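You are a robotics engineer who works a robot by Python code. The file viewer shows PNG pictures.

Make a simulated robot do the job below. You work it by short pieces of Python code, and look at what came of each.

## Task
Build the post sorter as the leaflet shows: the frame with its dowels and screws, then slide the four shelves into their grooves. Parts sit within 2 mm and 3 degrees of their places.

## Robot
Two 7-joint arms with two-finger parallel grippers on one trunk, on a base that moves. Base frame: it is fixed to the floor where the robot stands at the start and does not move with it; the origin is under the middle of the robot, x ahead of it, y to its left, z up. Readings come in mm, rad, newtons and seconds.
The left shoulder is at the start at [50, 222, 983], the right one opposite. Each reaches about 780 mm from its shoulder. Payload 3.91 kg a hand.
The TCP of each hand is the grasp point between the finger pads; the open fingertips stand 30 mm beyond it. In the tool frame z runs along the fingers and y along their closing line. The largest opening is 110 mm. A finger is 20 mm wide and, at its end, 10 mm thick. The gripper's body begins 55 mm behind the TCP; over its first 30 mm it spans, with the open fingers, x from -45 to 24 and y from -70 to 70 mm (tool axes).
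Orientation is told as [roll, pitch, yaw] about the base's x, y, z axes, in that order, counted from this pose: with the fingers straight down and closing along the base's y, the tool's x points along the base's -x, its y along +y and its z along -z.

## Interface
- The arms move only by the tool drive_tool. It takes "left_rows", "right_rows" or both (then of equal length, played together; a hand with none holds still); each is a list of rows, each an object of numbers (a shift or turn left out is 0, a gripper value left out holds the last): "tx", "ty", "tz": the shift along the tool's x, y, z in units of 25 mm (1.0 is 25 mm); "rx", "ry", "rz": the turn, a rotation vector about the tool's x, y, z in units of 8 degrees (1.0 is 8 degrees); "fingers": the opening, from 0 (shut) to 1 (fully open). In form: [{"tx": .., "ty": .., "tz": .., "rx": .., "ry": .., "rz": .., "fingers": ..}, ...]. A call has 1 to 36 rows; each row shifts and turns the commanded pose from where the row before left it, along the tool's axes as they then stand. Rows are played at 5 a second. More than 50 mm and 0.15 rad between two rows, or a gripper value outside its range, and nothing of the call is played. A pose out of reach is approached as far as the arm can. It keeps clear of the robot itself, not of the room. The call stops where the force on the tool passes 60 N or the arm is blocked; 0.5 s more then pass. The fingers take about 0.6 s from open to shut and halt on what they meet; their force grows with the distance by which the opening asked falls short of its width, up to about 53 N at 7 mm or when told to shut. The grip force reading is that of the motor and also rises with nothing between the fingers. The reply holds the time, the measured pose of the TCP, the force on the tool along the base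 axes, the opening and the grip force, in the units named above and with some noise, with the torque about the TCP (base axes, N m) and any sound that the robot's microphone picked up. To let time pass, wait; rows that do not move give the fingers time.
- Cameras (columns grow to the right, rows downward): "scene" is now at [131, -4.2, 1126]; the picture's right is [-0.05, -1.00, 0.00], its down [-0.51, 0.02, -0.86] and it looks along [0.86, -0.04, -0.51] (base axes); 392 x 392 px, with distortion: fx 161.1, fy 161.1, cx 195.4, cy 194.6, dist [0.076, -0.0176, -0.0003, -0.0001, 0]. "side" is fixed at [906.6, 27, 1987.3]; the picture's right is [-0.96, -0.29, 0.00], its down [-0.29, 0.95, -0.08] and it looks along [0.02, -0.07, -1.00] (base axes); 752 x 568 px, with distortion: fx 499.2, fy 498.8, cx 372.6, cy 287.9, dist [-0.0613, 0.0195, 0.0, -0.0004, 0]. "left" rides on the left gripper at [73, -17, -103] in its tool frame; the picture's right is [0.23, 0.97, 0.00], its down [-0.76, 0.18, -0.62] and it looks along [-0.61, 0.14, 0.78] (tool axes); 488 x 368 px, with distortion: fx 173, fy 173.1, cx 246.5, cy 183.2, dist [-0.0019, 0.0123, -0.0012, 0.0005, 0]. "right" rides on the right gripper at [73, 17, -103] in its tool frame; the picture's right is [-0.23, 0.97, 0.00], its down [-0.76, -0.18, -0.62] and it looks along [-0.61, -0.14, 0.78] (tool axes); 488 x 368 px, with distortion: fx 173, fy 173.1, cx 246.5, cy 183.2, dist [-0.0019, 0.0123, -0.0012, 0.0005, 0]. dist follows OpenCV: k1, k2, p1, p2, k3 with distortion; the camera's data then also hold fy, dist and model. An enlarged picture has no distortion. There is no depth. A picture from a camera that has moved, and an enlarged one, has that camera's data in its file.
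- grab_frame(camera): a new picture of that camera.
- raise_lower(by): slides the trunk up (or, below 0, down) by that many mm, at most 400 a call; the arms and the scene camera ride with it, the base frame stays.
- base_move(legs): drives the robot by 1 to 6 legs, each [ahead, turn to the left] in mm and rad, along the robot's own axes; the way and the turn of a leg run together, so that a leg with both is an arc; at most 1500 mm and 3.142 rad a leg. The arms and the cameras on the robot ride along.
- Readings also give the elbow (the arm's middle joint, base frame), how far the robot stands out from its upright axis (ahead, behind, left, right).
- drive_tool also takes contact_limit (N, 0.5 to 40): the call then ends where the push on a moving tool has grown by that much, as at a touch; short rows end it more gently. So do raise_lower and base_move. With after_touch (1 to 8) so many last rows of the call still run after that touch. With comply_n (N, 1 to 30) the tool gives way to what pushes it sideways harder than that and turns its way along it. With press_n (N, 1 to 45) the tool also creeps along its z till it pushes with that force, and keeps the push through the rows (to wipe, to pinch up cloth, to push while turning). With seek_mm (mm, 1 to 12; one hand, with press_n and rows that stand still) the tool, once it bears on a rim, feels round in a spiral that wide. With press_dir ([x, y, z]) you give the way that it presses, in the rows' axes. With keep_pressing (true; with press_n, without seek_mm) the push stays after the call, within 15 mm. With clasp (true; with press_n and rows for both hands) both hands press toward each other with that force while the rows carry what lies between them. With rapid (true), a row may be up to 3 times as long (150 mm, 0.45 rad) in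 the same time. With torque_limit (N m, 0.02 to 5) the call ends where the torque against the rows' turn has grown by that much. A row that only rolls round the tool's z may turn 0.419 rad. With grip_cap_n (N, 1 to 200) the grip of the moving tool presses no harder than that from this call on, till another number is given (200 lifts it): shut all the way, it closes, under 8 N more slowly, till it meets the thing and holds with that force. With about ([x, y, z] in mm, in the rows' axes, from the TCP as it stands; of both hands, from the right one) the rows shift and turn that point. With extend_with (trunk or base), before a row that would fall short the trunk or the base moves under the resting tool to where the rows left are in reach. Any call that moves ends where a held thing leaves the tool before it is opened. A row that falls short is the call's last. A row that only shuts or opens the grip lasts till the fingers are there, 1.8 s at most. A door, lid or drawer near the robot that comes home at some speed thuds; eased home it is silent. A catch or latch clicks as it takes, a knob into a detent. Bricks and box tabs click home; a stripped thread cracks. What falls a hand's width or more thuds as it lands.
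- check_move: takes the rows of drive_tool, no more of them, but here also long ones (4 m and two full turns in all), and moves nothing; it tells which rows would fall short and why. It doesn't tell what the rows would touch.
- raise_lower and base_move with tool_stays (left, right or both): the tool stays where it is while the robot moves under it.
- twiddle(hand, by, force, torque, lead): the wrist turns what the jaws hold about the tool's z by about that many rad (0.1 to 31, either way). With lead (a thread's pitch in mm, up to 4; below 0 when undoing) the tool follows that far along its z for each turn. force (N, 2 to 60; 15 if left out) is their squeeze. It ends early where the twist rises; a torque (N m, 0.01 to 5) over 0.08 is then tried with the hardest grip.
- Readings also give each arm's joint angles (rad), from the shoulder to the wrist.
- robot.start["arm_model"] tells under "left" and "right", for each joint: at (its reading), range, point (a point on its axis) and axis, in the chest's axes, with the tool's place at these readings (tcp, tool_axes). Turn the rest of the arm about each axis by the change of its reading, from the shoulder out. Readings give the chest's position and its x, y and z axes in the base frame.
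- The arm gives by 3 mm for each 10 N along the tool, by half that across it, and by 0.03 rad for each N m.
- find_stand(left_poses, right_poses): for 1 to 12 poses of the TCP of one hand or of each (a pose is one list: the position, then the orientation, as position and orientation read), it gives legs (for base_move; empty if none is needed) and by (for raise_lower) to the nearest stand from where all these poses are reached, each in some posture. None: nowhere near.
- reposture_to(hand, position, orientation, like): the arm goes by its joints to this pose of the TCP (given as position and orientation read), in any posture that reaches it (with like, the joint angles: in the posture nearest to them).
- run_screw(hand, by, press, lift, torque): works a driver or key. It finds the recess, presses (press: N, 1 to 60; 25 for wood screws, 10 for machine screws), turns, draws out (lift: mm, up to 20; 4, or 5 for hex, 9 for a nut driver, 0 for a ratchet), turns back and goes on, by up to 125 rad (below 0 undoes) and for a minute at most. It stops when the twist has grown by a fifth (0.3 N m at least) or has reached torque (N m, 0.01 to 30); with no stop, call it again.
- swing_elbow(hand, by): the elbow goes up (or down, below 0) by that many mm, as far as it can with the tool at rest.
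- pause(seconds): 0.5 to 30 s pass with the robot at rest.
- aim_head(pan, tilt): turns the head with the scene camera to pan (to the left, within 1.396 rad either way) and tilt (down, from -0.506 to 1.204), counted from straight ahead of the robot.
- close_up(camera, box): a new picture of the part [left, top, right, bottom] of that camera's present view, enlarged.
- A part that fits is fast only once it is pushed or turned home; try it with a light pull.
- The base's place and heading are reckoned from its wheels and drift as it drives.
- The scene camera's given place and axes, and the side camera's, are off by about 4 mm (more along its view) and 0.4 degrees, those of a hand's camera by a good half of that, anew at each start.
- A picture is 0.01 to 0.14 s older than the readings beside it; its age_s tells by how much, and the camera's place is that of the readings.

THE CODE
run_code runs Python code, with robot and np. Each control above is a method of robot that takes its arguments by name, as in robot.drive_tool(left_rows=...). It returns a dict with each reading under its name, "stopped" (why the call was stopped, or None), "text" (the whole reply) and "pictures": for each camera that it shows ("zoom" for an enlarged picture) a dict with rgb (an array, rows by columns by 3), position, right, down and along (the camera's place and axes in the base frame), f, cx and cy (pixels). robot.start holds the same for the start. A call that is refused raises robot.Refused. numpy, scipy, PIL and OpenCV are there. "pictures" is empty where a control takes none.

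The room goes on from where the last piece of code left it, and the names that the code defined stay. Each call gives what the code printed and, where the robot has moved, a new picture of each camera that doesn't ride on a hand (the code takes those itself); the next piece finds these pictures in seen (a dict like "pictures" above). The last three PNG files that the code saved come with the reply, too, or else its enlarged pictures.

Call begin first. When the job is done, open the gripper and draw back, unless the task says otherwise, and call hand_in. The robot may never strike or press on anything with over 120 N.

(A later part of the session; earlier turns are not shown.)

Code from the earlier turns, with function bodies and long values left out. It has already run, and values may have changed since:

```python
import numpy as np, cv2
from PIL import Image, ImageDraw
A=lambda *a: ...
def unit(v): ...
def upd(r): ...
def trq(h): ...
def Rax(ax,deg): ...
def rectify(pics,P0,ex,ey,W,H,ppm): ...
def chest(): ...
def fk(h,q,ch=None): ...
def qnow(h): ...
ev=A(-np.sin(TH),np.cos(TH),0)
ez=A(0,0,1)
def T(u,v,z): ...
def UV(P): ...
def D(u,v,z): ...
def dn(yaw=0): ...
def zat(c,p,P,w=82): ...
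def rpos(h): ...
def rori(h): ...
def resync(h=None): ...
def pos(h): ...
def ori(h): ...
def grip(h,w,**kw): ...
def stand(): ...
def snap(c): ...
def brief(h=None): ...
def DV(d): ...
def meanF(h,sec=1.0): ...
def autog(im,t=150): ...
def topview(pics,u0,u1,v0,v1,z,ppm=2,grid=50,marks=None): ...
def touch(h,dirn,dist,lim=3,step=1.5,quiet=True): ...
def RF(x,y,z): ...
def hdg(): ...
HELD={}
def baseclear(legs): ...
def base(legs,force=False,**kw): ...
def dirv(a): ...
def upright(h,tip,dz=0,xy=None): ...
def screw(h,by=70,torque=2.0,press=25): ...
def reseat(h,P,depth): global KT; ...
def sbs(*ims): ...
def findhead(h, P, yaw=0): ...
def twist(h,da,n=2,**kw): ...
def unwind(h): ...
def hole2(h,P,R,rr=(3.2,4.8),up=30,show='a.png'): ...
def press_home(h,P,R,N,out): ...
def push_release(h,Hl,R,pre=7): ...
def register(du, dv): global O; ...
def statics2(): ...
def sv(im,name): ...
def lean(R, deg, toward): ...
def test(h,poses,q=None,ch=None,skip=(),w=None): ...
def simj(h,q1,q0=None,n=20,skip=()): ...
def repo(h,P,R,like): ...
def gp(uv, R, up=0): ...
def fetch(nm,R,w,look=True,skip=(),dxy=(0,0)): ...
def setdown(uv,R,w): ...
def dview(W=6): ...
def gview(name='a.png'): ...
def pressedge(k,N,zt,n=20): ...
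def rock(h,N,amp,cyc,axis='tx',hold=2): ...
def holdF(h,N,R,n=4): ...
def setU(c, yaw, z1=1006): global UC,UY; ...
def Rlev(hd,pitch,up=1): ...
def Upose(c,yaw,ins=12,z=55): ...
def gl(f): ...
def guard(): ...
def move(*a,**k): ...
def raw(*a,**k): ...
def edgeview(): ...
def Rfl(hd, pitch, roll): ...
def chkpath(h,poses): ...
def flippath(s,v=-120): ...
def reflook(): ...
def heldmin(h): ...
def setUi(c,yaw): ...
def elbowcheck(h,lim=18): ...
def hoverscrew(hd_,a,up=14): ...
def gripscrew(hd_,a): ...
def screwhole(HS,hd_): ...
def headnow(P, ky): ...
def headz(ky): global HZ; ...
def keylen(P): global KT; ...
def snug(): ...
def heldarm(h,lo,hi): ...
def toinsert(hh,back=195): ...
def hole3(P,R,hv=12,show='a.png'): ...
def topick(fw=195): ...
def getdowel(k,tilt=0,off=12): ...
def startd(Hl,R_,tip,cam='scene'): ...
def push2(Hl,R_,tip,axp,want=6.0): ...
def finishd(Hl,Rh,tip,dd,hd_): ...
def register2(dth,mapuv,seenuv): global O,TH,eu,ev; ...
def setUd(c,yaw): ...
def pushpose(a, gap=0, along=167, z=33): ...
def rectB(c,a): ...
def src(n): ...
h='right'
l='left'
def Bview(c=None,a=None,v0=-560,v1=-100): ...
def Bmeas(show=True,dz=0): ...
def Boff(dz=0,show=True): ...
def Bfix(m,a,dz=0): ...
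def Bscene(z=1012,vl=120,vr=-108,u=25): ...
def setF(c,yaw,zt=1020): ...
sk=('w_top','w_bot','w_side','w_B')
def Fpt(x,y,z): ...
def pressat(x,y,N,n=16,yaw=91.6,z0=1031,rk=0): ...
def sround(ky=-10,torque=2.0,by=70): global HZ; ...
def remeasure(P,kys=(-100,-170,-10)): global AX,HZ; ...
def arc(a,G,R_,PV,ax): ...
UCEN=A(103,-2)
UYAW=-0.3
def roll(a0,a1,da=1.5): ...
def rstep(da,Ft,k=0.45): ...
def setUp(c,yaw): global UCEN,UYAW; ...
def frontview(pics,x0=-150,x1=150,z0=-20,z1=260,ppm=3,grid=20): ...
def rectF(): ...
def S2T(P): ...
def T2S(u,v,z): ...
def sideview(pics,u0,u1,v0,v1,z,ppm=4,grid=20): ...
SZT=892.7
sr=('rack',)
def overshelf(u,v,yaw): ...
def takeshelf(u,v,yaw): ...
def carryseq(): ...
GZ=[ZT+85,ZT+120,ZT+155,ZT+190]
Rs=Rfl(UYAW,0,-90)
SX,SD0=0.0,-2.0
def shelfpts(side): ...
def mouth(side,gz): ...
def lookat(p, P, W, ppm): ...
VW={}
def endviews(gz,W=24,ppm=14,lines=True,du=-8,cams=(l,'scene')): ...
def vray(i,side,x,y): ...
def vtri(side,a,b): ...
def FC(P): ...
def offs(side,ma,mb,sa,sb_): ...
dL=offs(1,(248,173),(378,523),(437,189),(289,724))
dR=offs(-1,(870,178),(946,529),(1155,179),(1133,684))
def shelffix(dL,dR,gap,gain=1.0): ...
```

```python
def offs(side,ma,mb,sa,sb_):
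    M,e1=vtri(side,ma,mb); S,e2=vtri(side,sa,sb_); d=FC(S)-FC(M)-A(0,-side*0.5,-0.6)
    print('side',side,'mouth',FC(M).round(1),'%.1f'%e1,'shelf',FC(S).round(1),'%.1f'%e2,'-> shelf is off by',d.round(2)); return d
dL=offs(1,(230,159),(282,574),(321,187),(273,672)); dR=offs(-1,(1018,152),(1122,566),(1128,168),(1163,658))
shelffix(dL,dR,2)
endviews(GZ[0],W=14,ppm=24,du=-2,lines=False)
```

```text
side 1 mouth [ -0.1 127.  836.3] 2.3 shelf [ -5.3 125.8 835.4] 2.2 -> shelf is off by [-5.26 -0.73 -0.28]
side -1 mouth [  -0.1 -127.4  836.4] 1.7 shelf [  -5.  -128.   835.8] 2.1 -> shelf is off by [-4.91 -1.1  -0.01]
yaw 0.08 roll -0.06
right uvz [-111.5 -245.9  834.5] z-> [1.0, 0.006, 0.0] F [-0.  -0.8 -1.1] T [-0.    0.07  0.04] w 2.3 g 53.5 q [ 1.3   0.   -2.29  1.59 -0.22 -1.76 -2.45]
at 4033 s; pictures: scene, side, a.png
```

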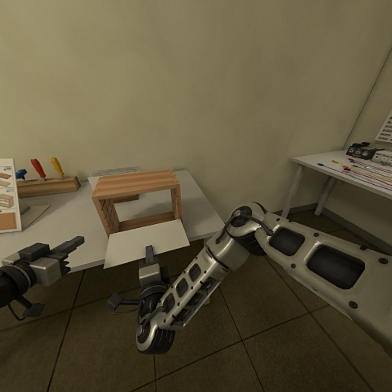

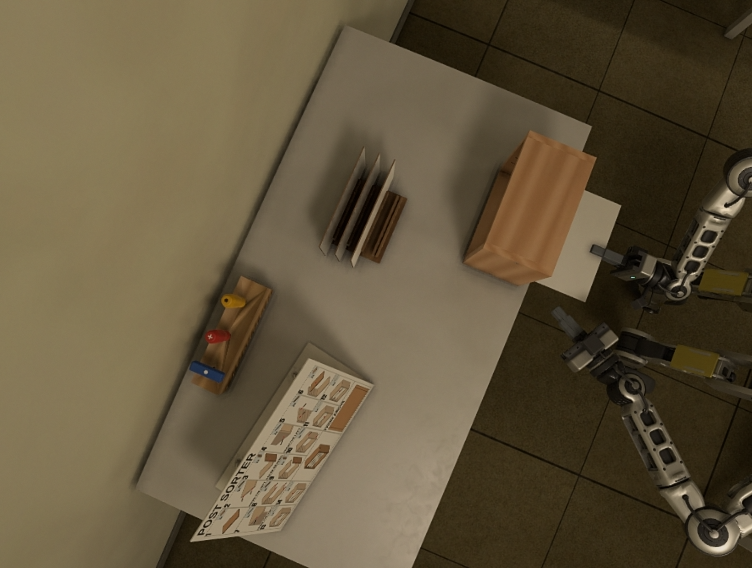

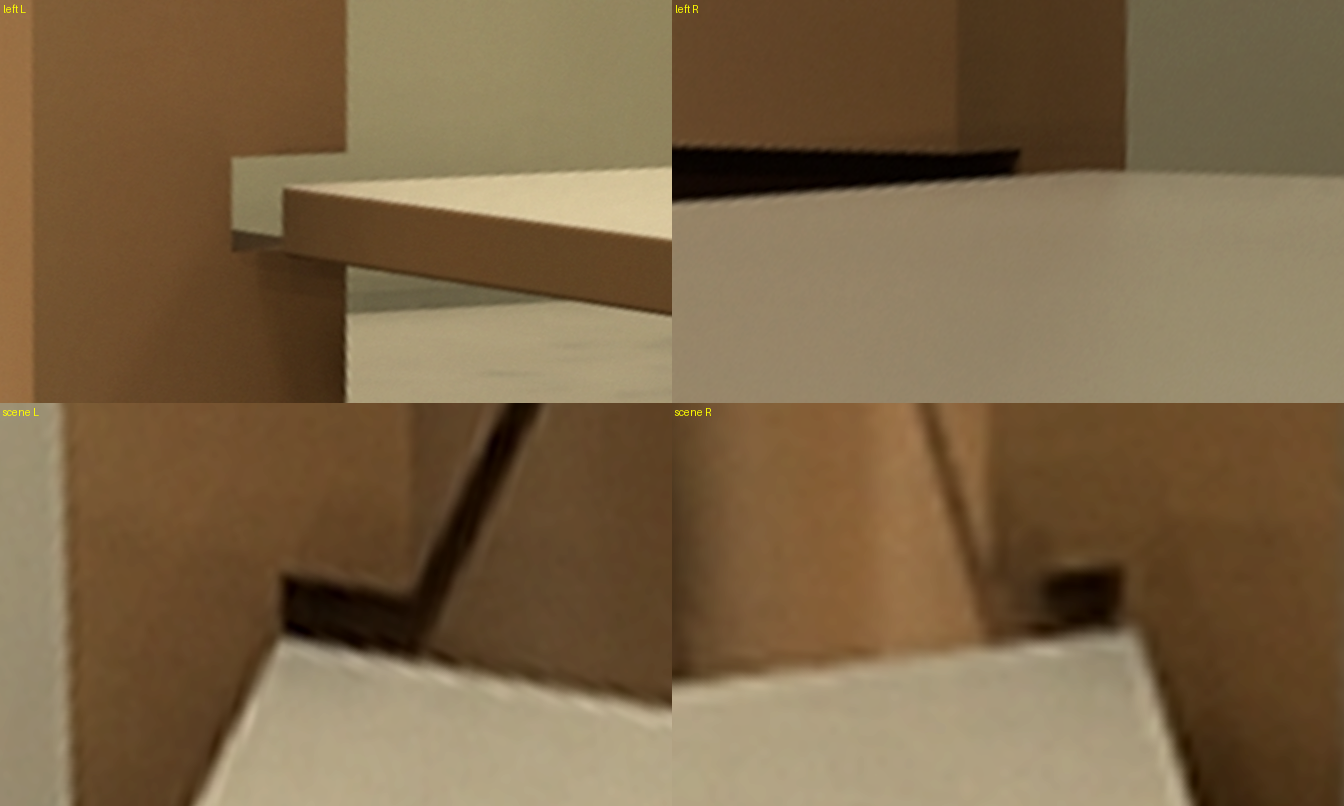

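```python
dL=offs(1,(232,157),(282,574),(284,188),(282,637)); dR=offs(-1,(1020,150),(1123,566),(1085,170),(1136,628))
shelffix(dL,dR,1.5)
ok=touch(h,dirv(UYAW),9,lim=2,step=1.0); print(ok,meanF(h,0.5).round(1),DV(trq(h)).round(2)); brief(h)
endviews(GZ[0],W=14,ppm=24,du=-2,lines=False)
```

```text
side 1 mouth [ -0.2 127.  836.4] 2.2 shelf [ -2.9 126.1 835.2] 2.2 -> shelf is off by [-2.73 -0.39 -0.55]
side -1 mouth [  -0.2 -127.5  836.5] 1.7 shelf [  -3.3 -127.4  835.7] 1.8 -> shelf is off by [-3.12 -0.43 -0.18]
yaw -0.09 roll -0.08
right uvz [-109.7 -244.8  834.6] z-> [1.0, 0.007, 0.0] F [ 0.4 -0.2 -1.7] T [0.05 0.06 0.02] w 2.3 g 53.4 q [ 1.3   0.   -2.28  1.59 -0.21 -1.75 -2.45]
False [-0.2 -0.6 -1. ] [ 0.04  0.06 -0.13]
right uvz [-100.3 -244.5  835. ] z-> [1.0, 0.005, -0.001] F [-0.2 -1.2 -1. ] T [ 0.04  0.06 -0.13] w 2.3 g 52.8 q [ 1.3   0.   -2.28  1.55 -0.21 -1.72 -2.45]
at 4037 s; pictures: scene, side, a.png
```

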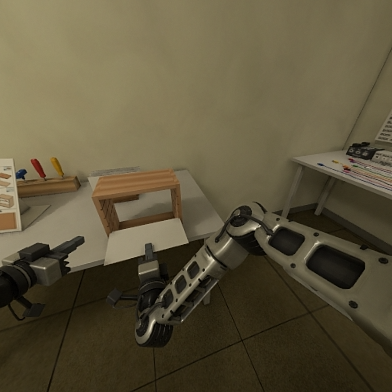

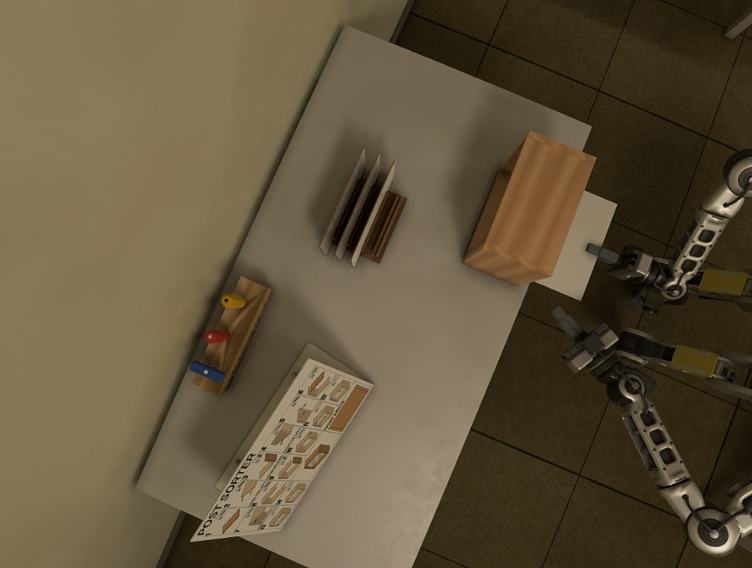

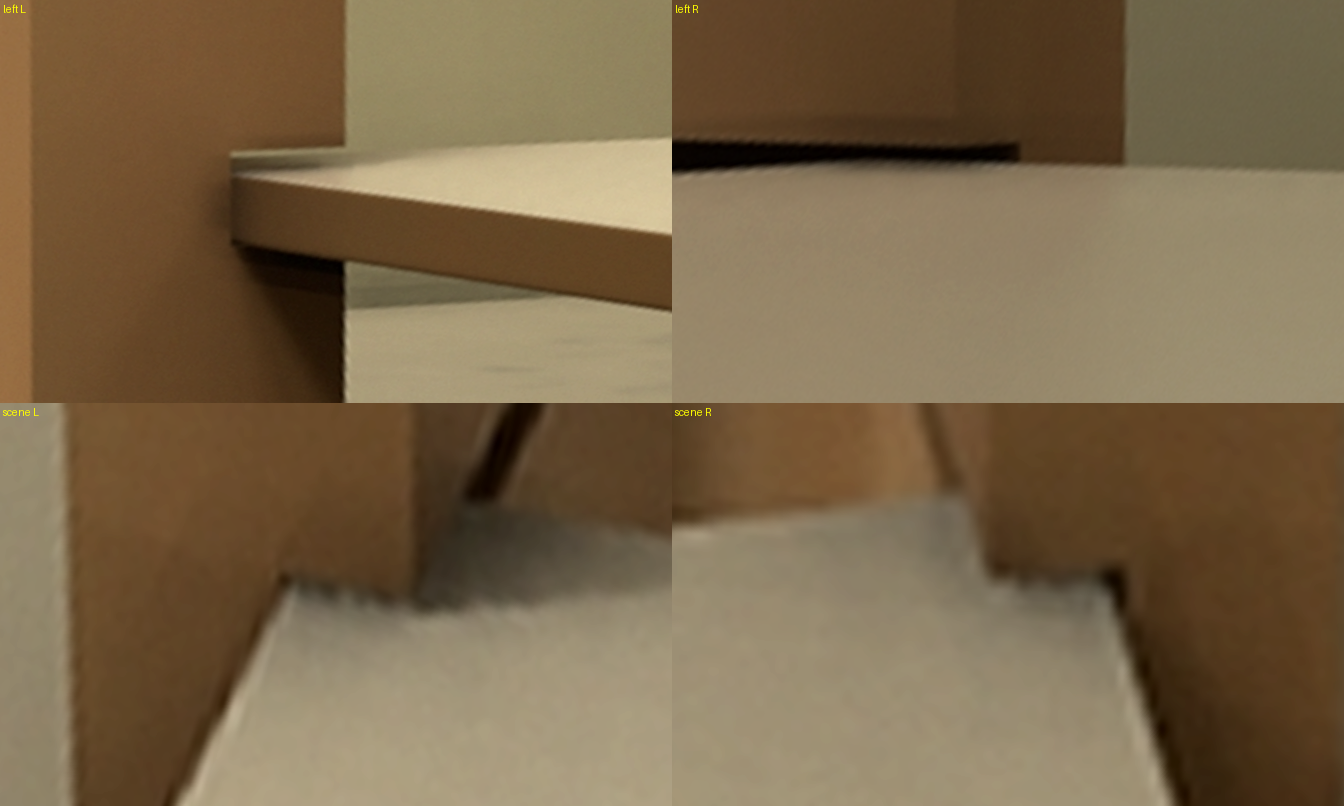

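```python
def slide(total,st=22,lim=3.5):
    ax=dirv(UYAW); P0=rpos(h); done=0
    for i in range(14):
        F=meanF(h,0.5)+A(0,0,0.5); Tq=DV(trq(h))
        d=D(0,np.clip(F[1]*0.3,-0.8,0.8),np.clip(F[2]*0.3,-0.8,0.8)) if np.abs(F[1:]).max()>0.8 else D(0,0,0)
        s=min(st,total-done); r=raw(h,d+ax*s,max(2,int(s/2.5)),contact_limit=lim)
        done=(rpos(h)-P0)@ax; print('in %.1f'%done,'side %.1f'%((rpos(h)-P0)@dirv(UYAW+90)),'z %.1f'%rpos(h)[2],'F',meanF(h,0.5).round(1),'T',DV(trq(h)).round(2),bool(r['stopped']))
        if total-done<1.5 or r['stopped']: break
    return done
raw(h,-ev*0.4,1); grip(h,0,grip_cap_n=12)
d=slide(110)
endviews(GZ[0],W=14,ppm=24,du=-2,lines=False)
```

```text
in 21.2 side -1.5 z 833.7 F [-0.  -0.9 -1. ] T [-0.02  0.06 -0.1 ] False
in 43.3 side -2.2 z 835.2 F [-0.6 -0.3 -1.4] T [-0.05  0.09 -0.01] False
  > stopped in row 6 (right hand): the force on the tool changed by as much as was asked; the commanded pose now lies on the row's line, as far along as the tool got []
in 52.9 side -0.3 z 835.8 F [-0.4 -0.2 -0.8] T [-0.    0.07 -0.03] True
at 4046 s; pictures: scene, side, a.png
```

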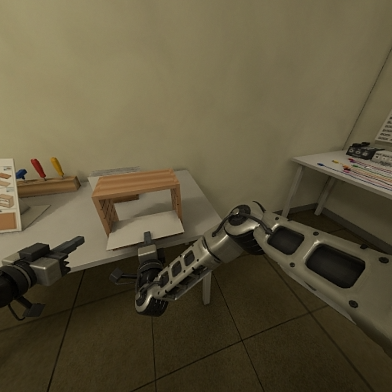

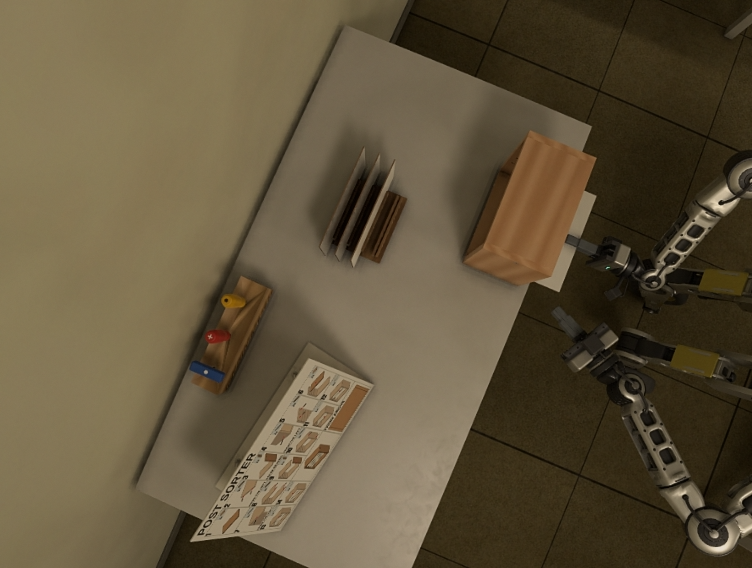

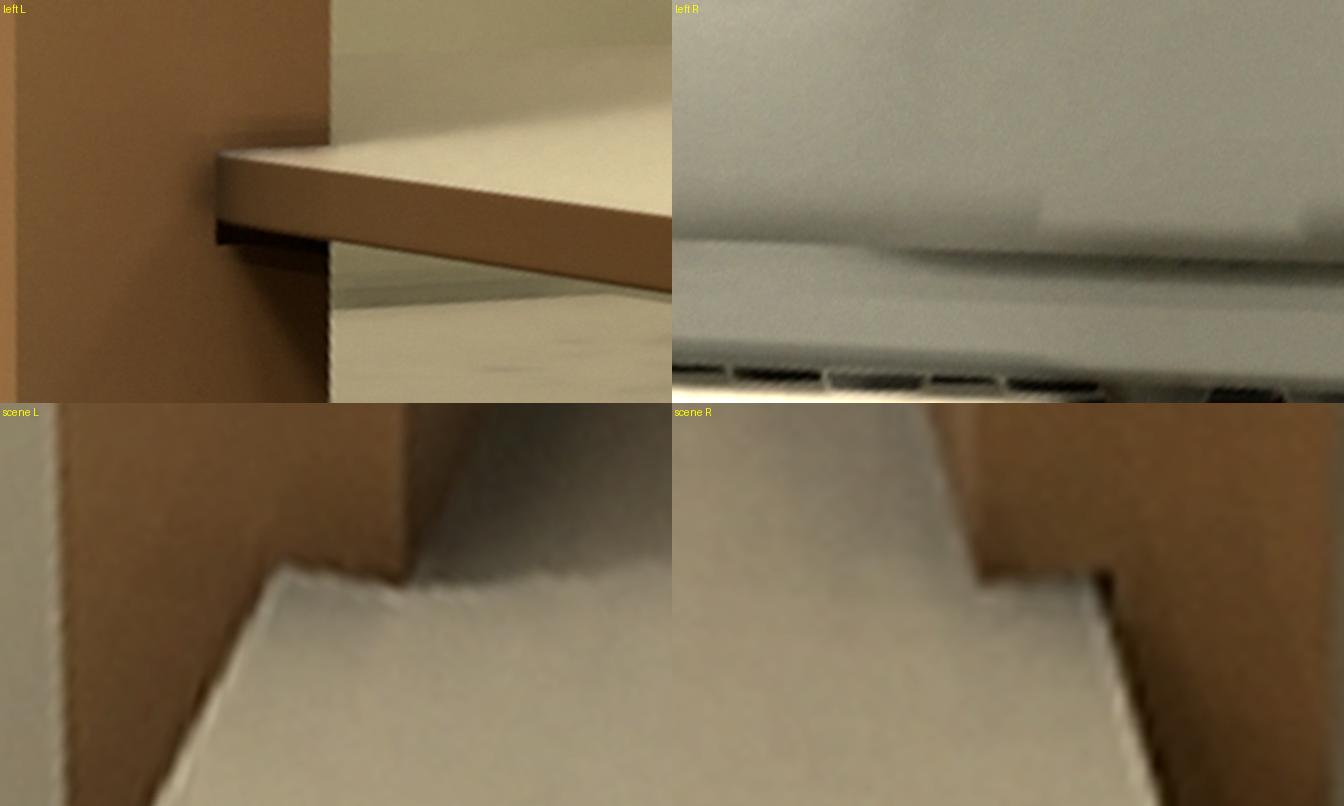

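```python
raw(h,-ev*0.6-ez*0.7,1)
d=slide(40,st=20)
endviews(GZ[0],W=14,ppm=24,du=-2,lines=False); brief(h)
```

```text
> stopped in row 8 (right hand): the force on the tool changed by as much as was asked; the commanded pose now lies on the row's line, as far along as the tool got []
in 20.2 side -0.2 z 832.7 F [-1.1 -2.7  0.1] T [ 0.02  0.02 -0.03] True
right uvz [ -26.9 -243.9  832.7] z-> [1.0, 0.005, 0.005] F [-1.7 -3.6  0.1] T [ 0.02  0.02 -0.03] w 2.7 g 13.2 q [ 1.3  -0.02 -2.25  1.28 -0.2  -1.47 -2.42]
at 4051 s; pictures: scene, side, a.png
```

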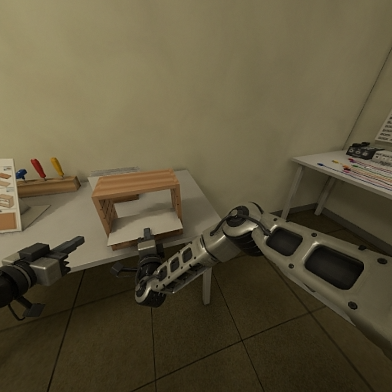

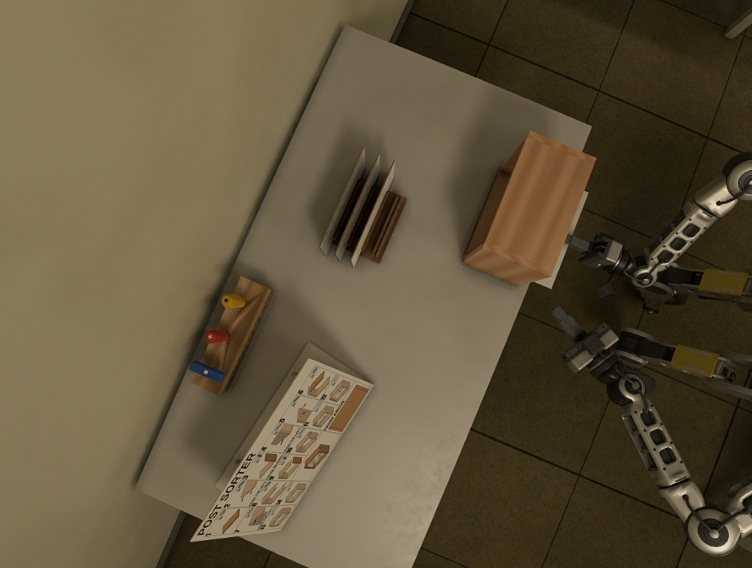

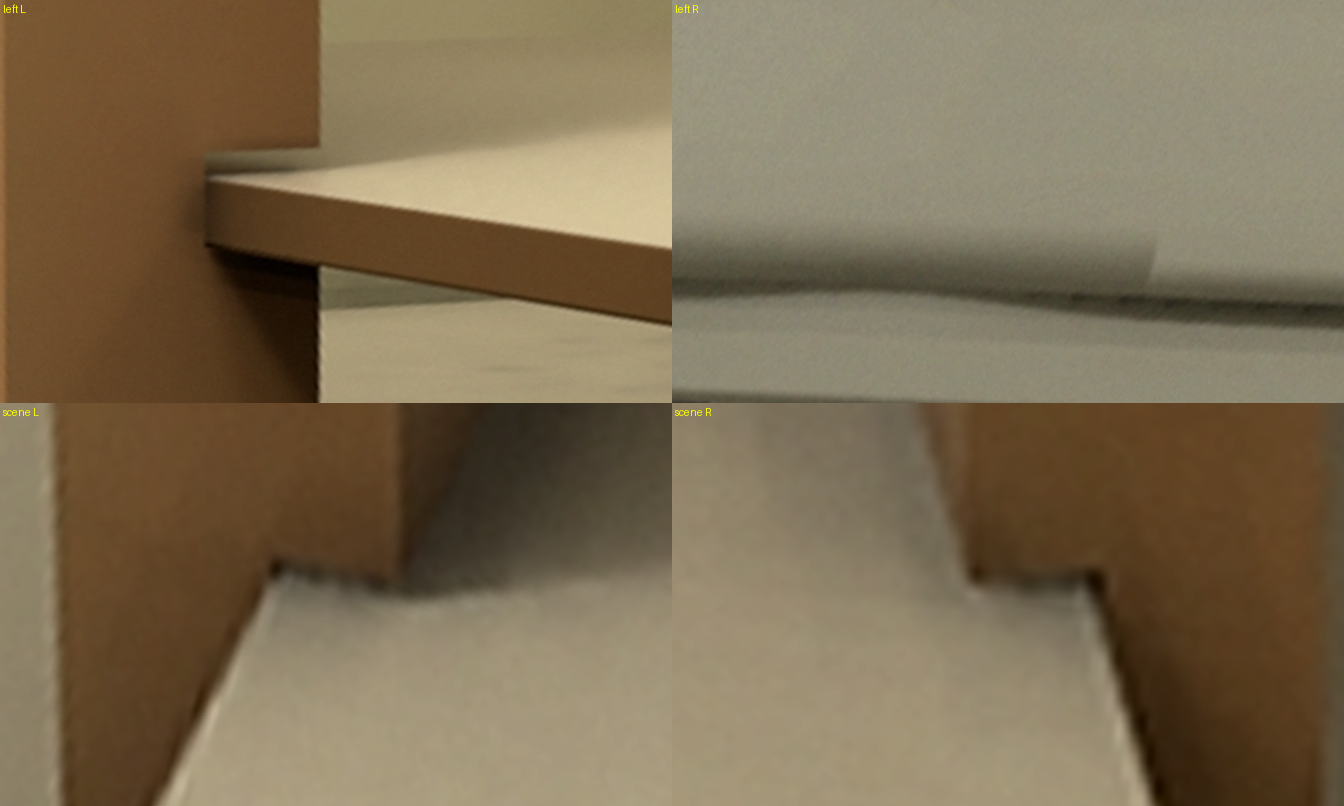

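```python
def pushhome(gz,left_in):
    ax=dirv(UYAW); R_=rori(h)
    grip(h,14,grip_cap_n=200); HELD[h]=[]
    move(h,rpos(h)-ax*42,R_,skip=sk,step=5,contact_limit=3); grip(h,0,grip_cap_n=20)
    P=Fpt(-75-30,0,gz+2.5); Pn=P-ax*(left_in+8)
    move(h,Pn,R_,skip=sk,step=4)
    r=move(h,P-ax*6,R_,skip=sk,step=3,contact_limit=3.5); print('to go',round((P-rpos(h))@ax,1),meanF(h,0.5).round(1))
    if not r['stopped']:
        ok=touch(h,ax,9,lim=2.5,step=0.7); print('touch',ok,'past the face by',round((rpos(h)-P)@ax,1),meanF(h,0.5).round(1))
pushhome(GZ[0],60)
move(h,rpos(h)-dirv(UYAW)*60,ori(h),skip=sk,step=10)
endviews(GZ[0],W=14,ppm=24,du=-2,lines=False); brief(h)
```

```text
to go 5.1 [-0.   0.  -0.1]
touch True past the face by 1.1 [-0.1 -0.4  0.4]
right uvz [ -59.1 -249.3  838.7] z-> [1.0, 0.005, 0.005] F [-0.4  0.4 -0.4] T [-0.02  0.03  0.01] w 0.0 g 15.4 q [ 1.31  0.02 -2.24  1.44 -0.23 -1.59 -2.45]
at 4066 s; pictures: scene, side, a.png
```

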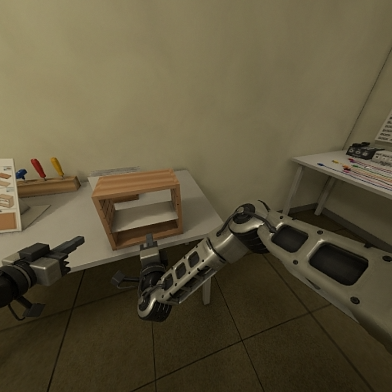

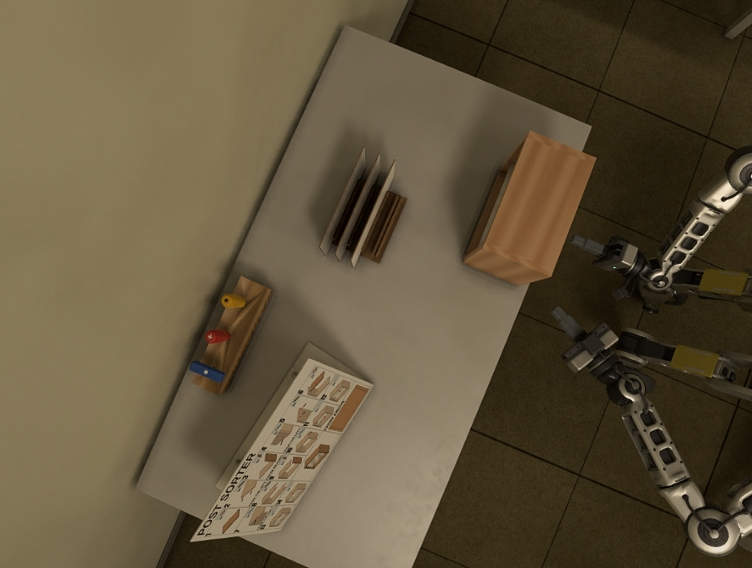

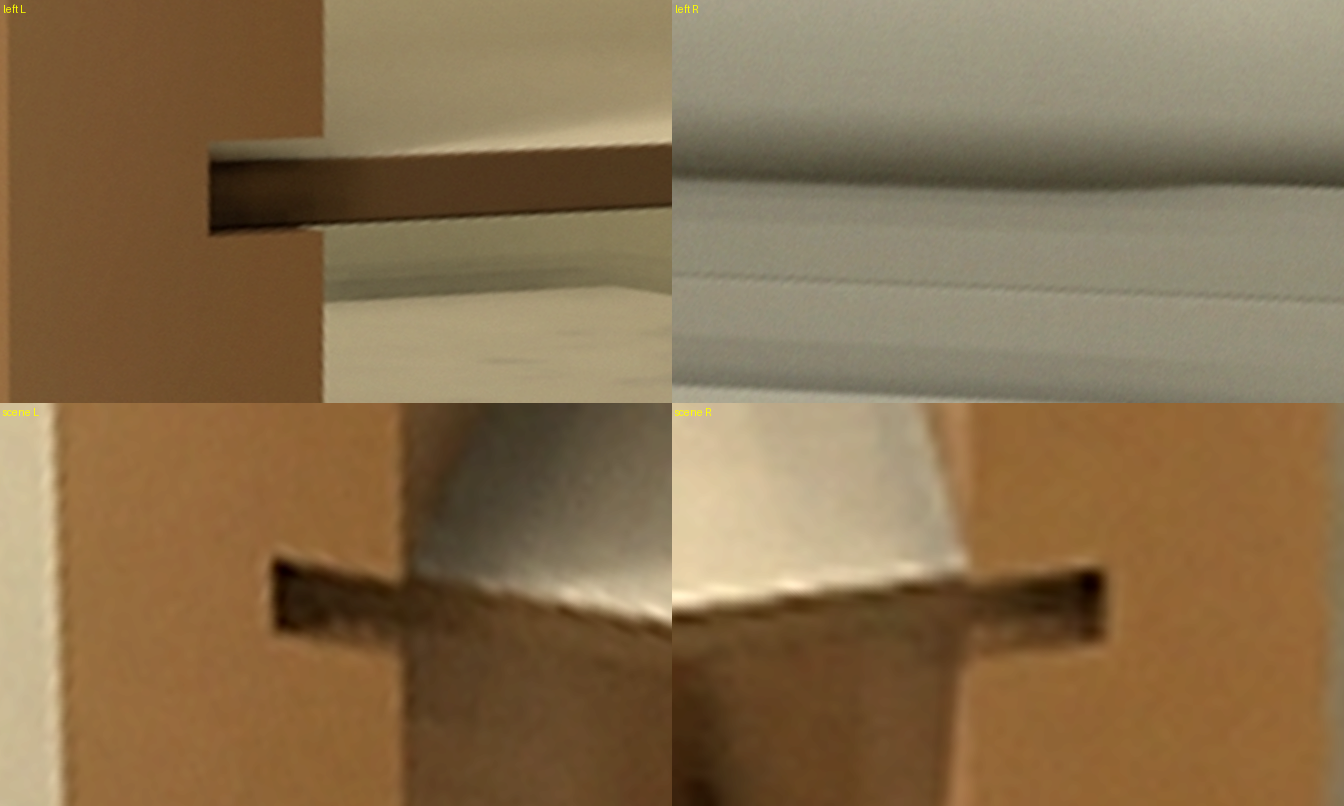

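```python
q0=qnow(h)
for k in(1,3): test(h,[(Fpt(-75-160,0,GZ[k]),Rs),(Fpt(-75-50,0,GZ[k]),Rs)],q=q0)
def rollseq(): 
    c=UV(chest()[0]); du,dv=c[0]+598,c[1]+257
    return [(T(-160+du,-450+dv,1090),Rfl(0,35,90)),(T(-160+du,-395+dv,1030),Rfl(0,27,135)),(T(-160+du,-345+dv,980),Rfl(0,15,180)),(T(-160+du,-300+dv,930),Rfl(0,8,225)),(T(-155+du,-265+dv,900),Rfl(0,2,270))]
def travel():
    move(l,T(-140,60,max(pos(l)[2]+60,980)),Rlev(-15,50,-1),step=25); move(l,RF(380,380,1080),dn(hdg()+10),step=25)
    seq=rollseq()[::-1]+[(RF(400,-230,1135),Rfl(hdg(),55,90))]
    assert chkpath(h,seq)
    for P,R in seq: move(h,P,R,step=30)
    brief()
travel()
legs=[[0,np.radians(39.9-hdg())],[490,0]]; print(baseclear(legs))
```

```text
[-132. -250.  870.] q [ 1.08  0.22 -1.93  1.78 -0.55 -1.71 -2.83] err 0.0 marg 0.17 sw 401 elb [-292. -525.  967.] {}
[ -22. -247.  870.] q [ 1.19  0.15 -1.92  1.41 -0.43 -1.39 -2.7 ] err 0.0 marg 0.30 sw 473 elb [-275. -504.  997.] {}
[-132. -250.  940.] q [ 1.38  0.18 -2.02  1.95 -0.28 -1.83 -2.77] err 0.0 marg 0.18 sw 362 elb [-260. -516. 1048.] {}
[ -22. -247.  940.] q [ 1.45  0.15 -2.02  1.58 -0.19 -1.47 -2.68] err 0.0 marg 0.32 sw 441 elb [-255. -507. 1069.] {}
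10 every row is in reach
left uvz [-219.5  122.9 1080.7] z-> [-0.002, 0.002, -1.0] F [-0.3  0.6  0.2] T [ 0.02 -0.04 -0.02] w 0.0 g 0.0 q [ 2.36  1.26 -1.99  1.79  1.87 -1.85  0.7 ]
right uvz [-198.5 -486.8 1133.9] z-> [0.571, -0.002, -0.821] F [-0.4  0.8  0.4] T [-0.02 -0.01 -0.03] w 0.0 g 15.4 q [ 1.45  0.91 -0.7   2.22  1.36 -2.02 -0.5 ]
{}
at 4080 s; pictures: scene, side
```

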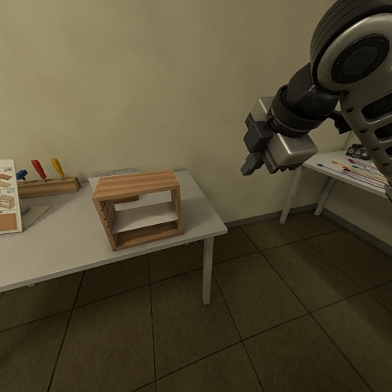

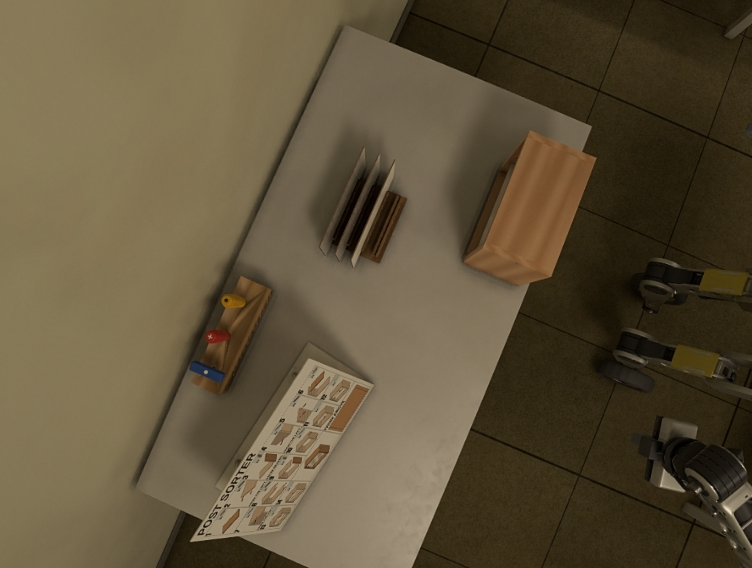

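```python
def elbowup(z=1195):
    e=fk(h,qnow(h))[2][3][2]
    if e<z-15: upd(robot.swing_elbow(hand=h,by=float(z-e))); resync()
    elbowcheck(h)
def torack():
    elbowup(); base([[0,np.radians(39.9-hdg())]]); c=UV(chest()[0]); d=(-224-c[0])/np.cos(np.radians(hdg()))
    base([[d,0]]); stand(); elbowcheck(h); grip(h,20,grip_cap_n=200)
def lookrack(u):
    move(h,T(320,-60,1020),dn(100),step=25); elbowcheck(h); move(h,T(u,-160,975),dn(90),step=25); upd(robot.pause(seconds=0.5)); elbowcheck(h)
    p=snap(h); z=zat(h,p,T(u,-200,SZT),130); sv(topview([p,z],u-40,u+50,-270,-90,SZT,6,10),'a.png')
torack(); lookrack(419.5)
```

```text
elbow [-417. -735. 1195.] clear 417 [ 2.09  1.1  -1.45  2.21  1.56 -1.63 -0.46]
stand uv [-230.   54. 1116.] heading 40.3
  elbow [ 218. -194. 1194.] clear 94 [ 2.09  1.1  -1.45  2.21  1.56 -1.63 -0.46]
  elbow [ 168. -288. 1118.] clear 66 [ 1.86  1.52 -1.53  1.85  1.69 -1.88 -0.69]
  elbow [ 167. -290. 1113.] clear 64 [ 1.74  1.53 -1.55  1.38  1.54 -1.75 -1.03]
at 4093 s; pictures: scene, side, a.png
```

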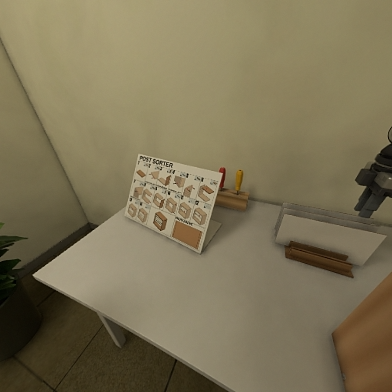

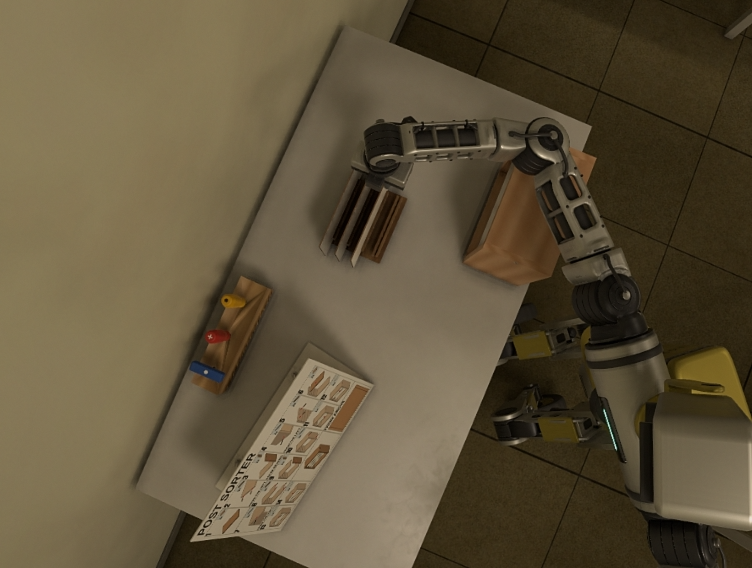

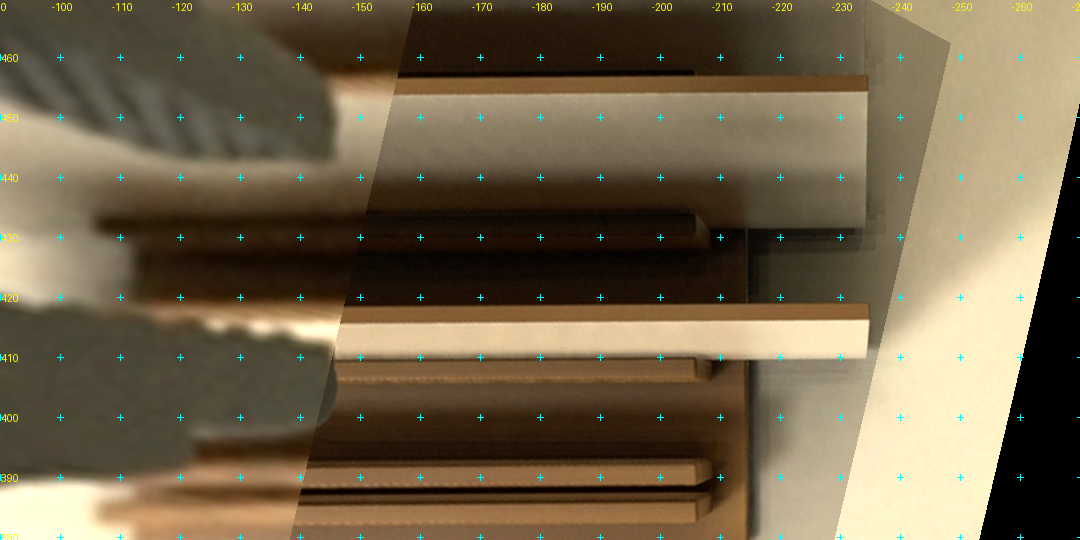

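```python
def shelfedge(u,v,yaw):
    p=snap(h); z=zat(h,p,T(u,v-35,SZT),120); ppm=10; out=[]
    g=rectify([z],T(u,v,SZT)-dirv(yaw)*15+dirv(yaw-90)*8,-dirv(yaw),-dirv(yaw-90),50,16,ppm).astype(float)[:,:,2]
    for c0,c1 in((0,150),(350,500)):
        pr=g[:,c0:c1].mean(1); d=np.convolve(pr,[1,1,1,0,-1,-1,-1],'same'); i=10+np.argmax(d[10:-10]); out.append(8-(i+0.5)/ppm+1.4)
    print('edge',np.round(out,2)); return out[0]
overshelf(416.9,-109.8,90.35); y=shelfedge(416.9,-109.8,90.35)
if abs(y)<2.5:
    import shutil; shutil.copy('a.png','b.png'); takeshelf(416.9+y,-109.0,90.35)
```

```text
right uvz [ 416.3 -110.6  929.3] z-> [0.001, -0.002, -1.0] F [0.6 0.  0.6] T [-0.04  0.03  0.05] w 20.1 g 0.1 q [ 1.62  1.47 -1.59  1.45  1.57 -1.6  -0.9 ]
edge [0.45 0.45]
[ 417.5 -110.8  890.4]
[-0.1 -0.4  0.5]
right uvz [ 417.4 -110.9  890.3] z-> [0.002, 0.001, -1.0] F [-0.2  1.   0.5] T [0.   0.05 0.01] w 2.2 g 53.2 q [ 1.54  1.46 -1.62  1.44  1.58 -1.49 -0.9 ]
[-0.2 -0.  -0.6]
right uvz [ 416.7 -111.   945.2] z-> [0.0, -0.001, -1.0] F [ 0.3 -0.3 -1.5] T [-0.01  0.03  0.02] w 2.2 g 53.0 q [ 1.62  1.47 -1.53  1.45  1.56 -1.66 -0.9 ]
at 4104 s; pictures: scene, side, b.png, a.png
```

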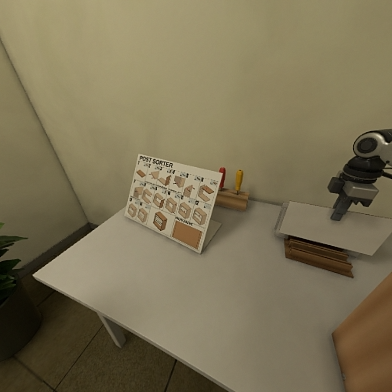

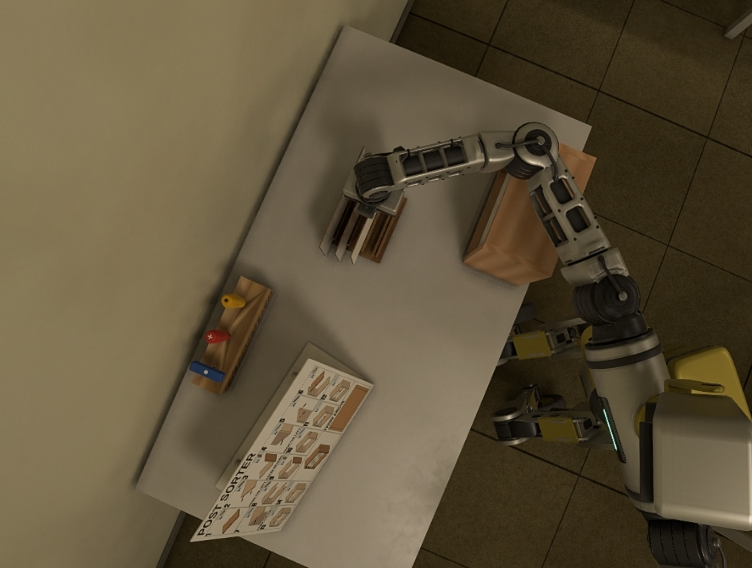

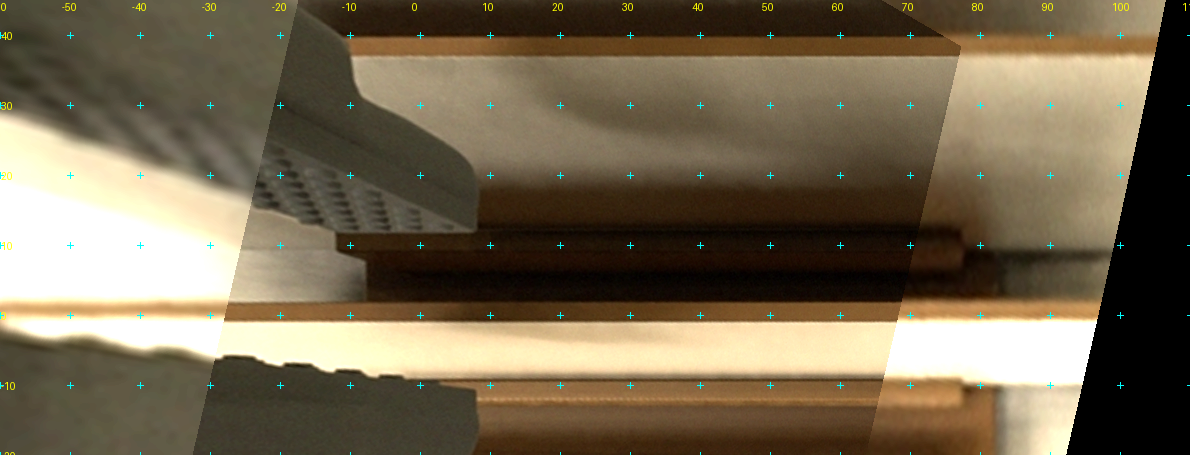

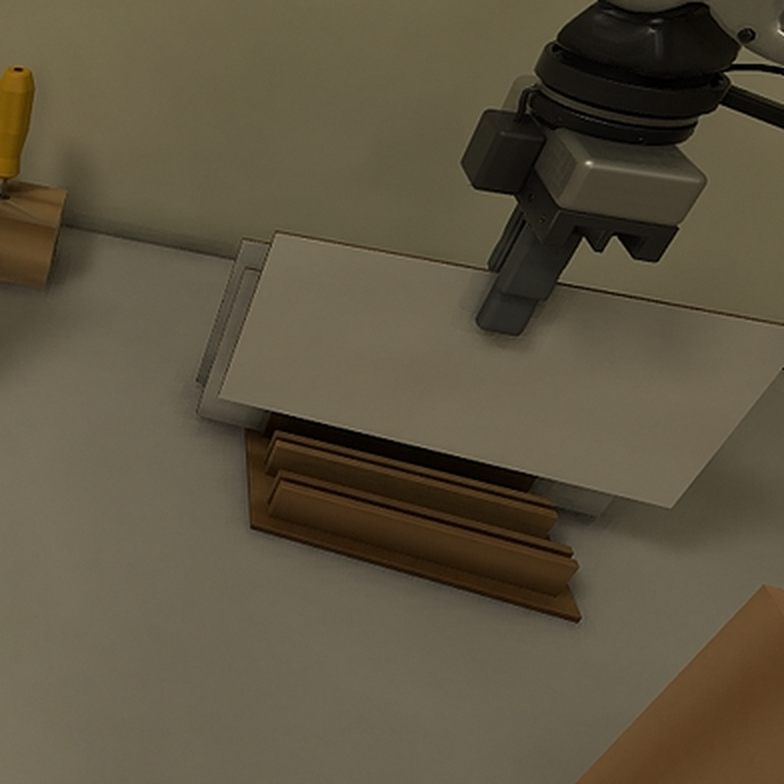

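```python
def toframe(k):
    move(h,T(355,-100,975),dn(90.3),step=15,skip=sr)
    for P,R in carryseq(): move(h,P,R,step=25,skip=sr)
    elbowup(); c=UV(chest()[0]); d=(c[0]+602)/np.cos(np.radians(hdg()))
    base([[-d,0],[0,np.radians(-hdg())]]); stand()
    sc=snap('scene'); z=zat('scene',sc,Fpt(-75,0,870),170); sv(topview([sc,z],-40,220,-420,-80,989.5,2.5,20,marks=[rectF()]),'b.png')
    Rs=Rfl(UYAW-1.0,0,-90); seq=rollseq()+[(Fpt(-75-166,0,GZ[k]),Rs)]
    assert chkpath(h,seq)
    for P,R in seq: move(h,P,R,step=20,astep=0.1)
    brief(h)
    for P,R in [(T(-140,40,GZ[k]+150),Rlev(-15,50,-1)),(T(-60,-55,GZ[k]+62),Rlev(-30,15,-1))]: move(l,P,R,step=20)
    upd(robot.pause(seconds=0.5)); endviews(GZ[k],W=32,ppm=10.5,du=-14)
toframe(1)
```

```text
elbow [ 215. -198. 1193.] clear 89 [ 2.15  1.1  -1.5   2.19  1.59 -1.62 -0.47]
  near: {('rightheld', 'w_top'): 27, ('rightheld', 'w_side'): 27}
stand uv [-591. -250. 1108.] heading -0.3
10 every row is in reach
right uvz [-137.  -249.4  869.3] z-> [1.0, 0.007, 0.003] F [ 0.1  0.4 -0.9] T [ 0.03  0.07 -0.01] w 2.2 g 52.9 q [ 1.55 -0.13 -2.45  1.82  0.08 -1.91 -2.24]
at 4131 s; pictures: scene, side, b.png, a.png
```

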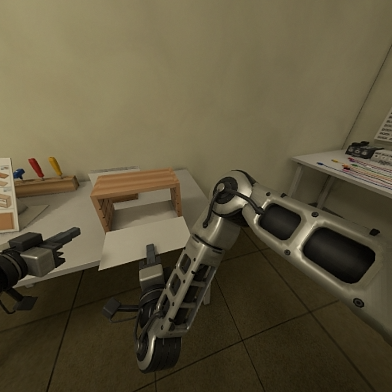

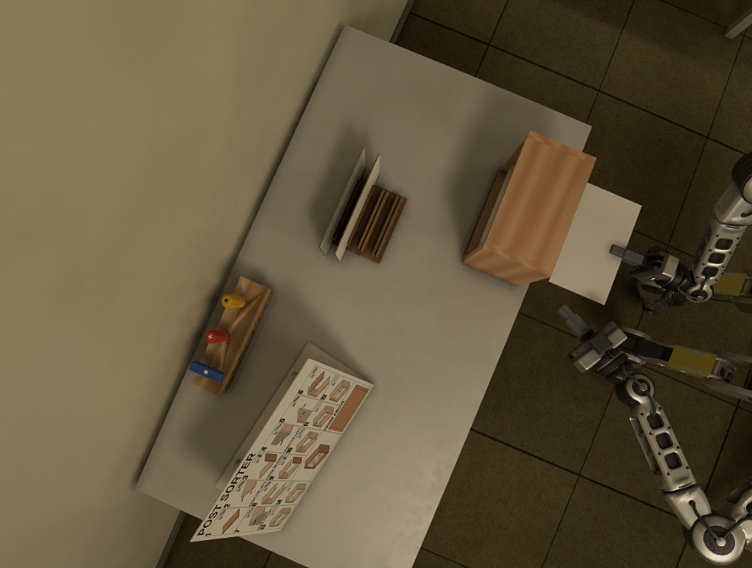

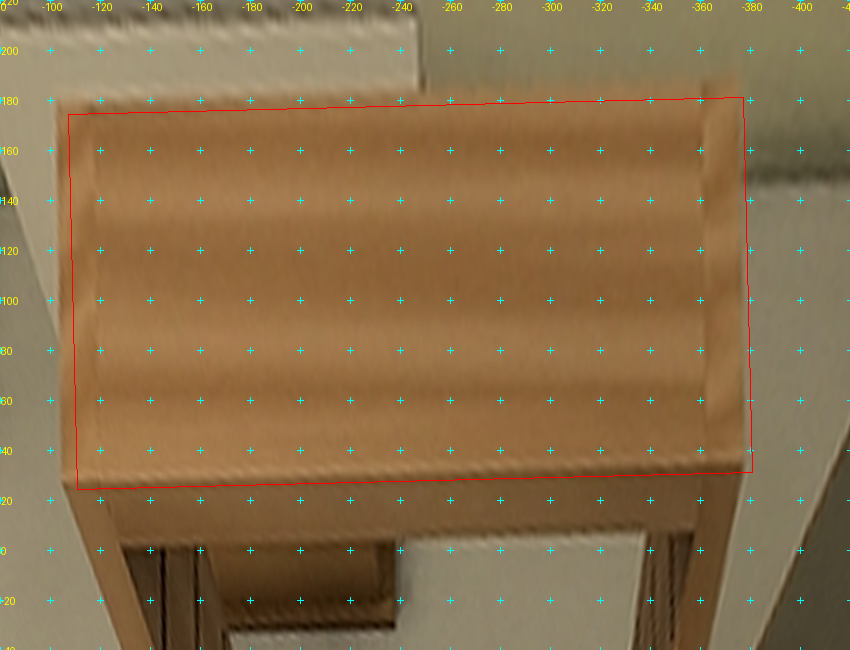

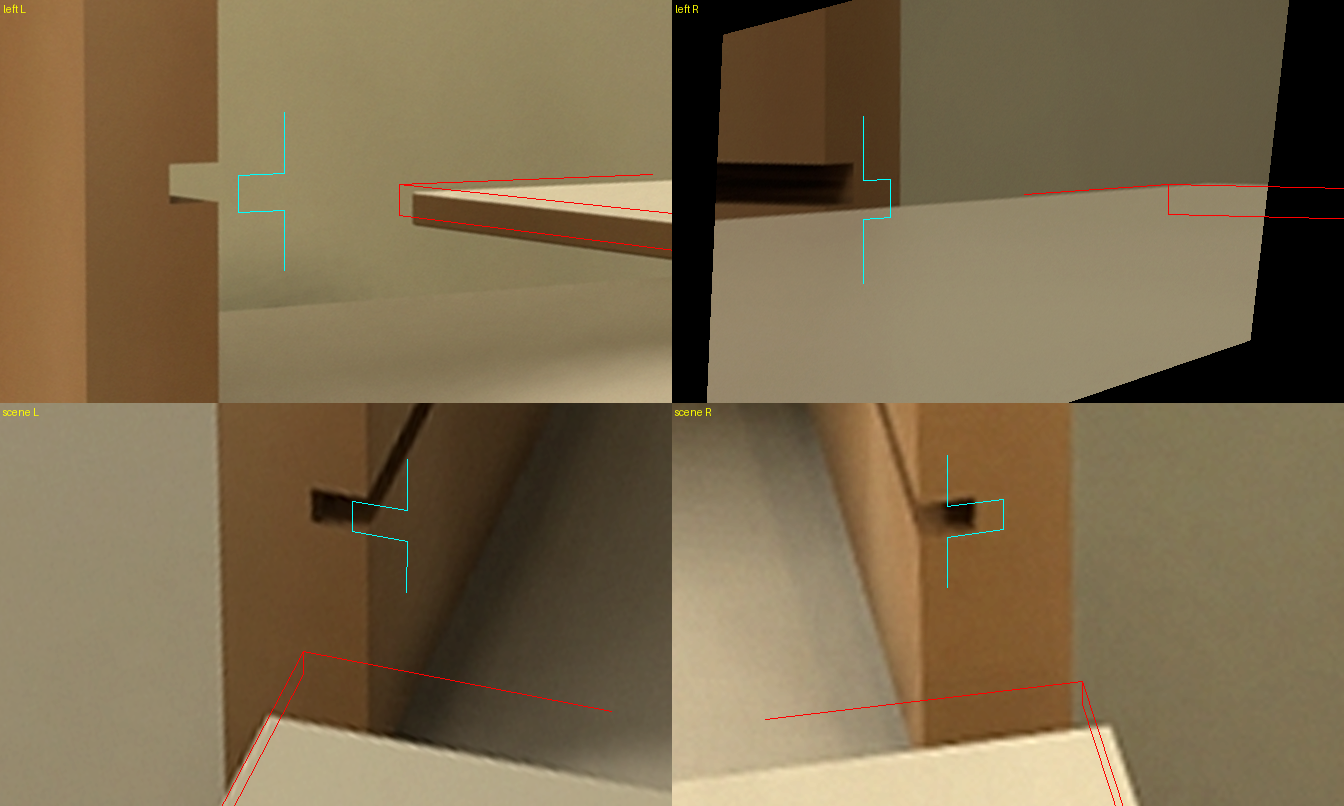

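```python
def offs(side,ma,mb,sa,sb_):
    M,e1=vtri(side,ma,mb); S,e2=vtri(side,sa,sb_); d=FC(S)-FC(M)-A(0,-side*0.5,-0.6); MM[side]=FC(M)
    print('side',side,'mouth',FC(M).round(1),'%.1f'%e1,'shelf',FC(S).round(1),'%.1f'%e2,'-> shelf is off by',d.round(2)); return d
MM={}
def refit():
    m=(MM[1]+MM[-1])/2; dy=np.degrees((MM[-1][0]-MM[1][0])/254); c=UV(Fpt(-75+m[0],m[1],0)+dirv(UYAW+dy)*75)[:2]; setUp(c,UYAW+dy); print('frame',UCEN.round(1),round(UYAW,2))
dL=offs(1,(170,164),(311,489),(413,193),(268,714)); dR=offs(-1,(853,163),(975,497),(1205,183),(1110,726))
refit(); shelffix(dL,dR,4)
endviews(GZ[1],W=14,ppm=24,du=-2,lines=False)
```

```text
side 1 mouth [  2.6 131.8 872.6] 2.7 shelf [-30.6 125.8 871.4] 2.8 -> shelf is off by [-33.22  -5.53  -0.57]
side -1 mouth [   2.3 -122.2  873. ] 2.2 shelf [ -32.4 -127.7  871.4] 2.6 -> shelf is off by [-34.71  -6.02  -0.97]
frame [ 104.9 -239.3] 1.34
yaw -0.34 roll 0.09
right uvz [-108.4 -243.6  869.1] z-> [1.0, 0.007, 0.003] F [ 0.9  0.5 -1.5] T [ 0.04  0.06 -0.02] w 2.2 g 52.7 q [ 1.46 -0.02 -2.33  1.73 -0.07 -1.81 -2.4 ]
at 4133 s; pictures: scene, side, a.png
```

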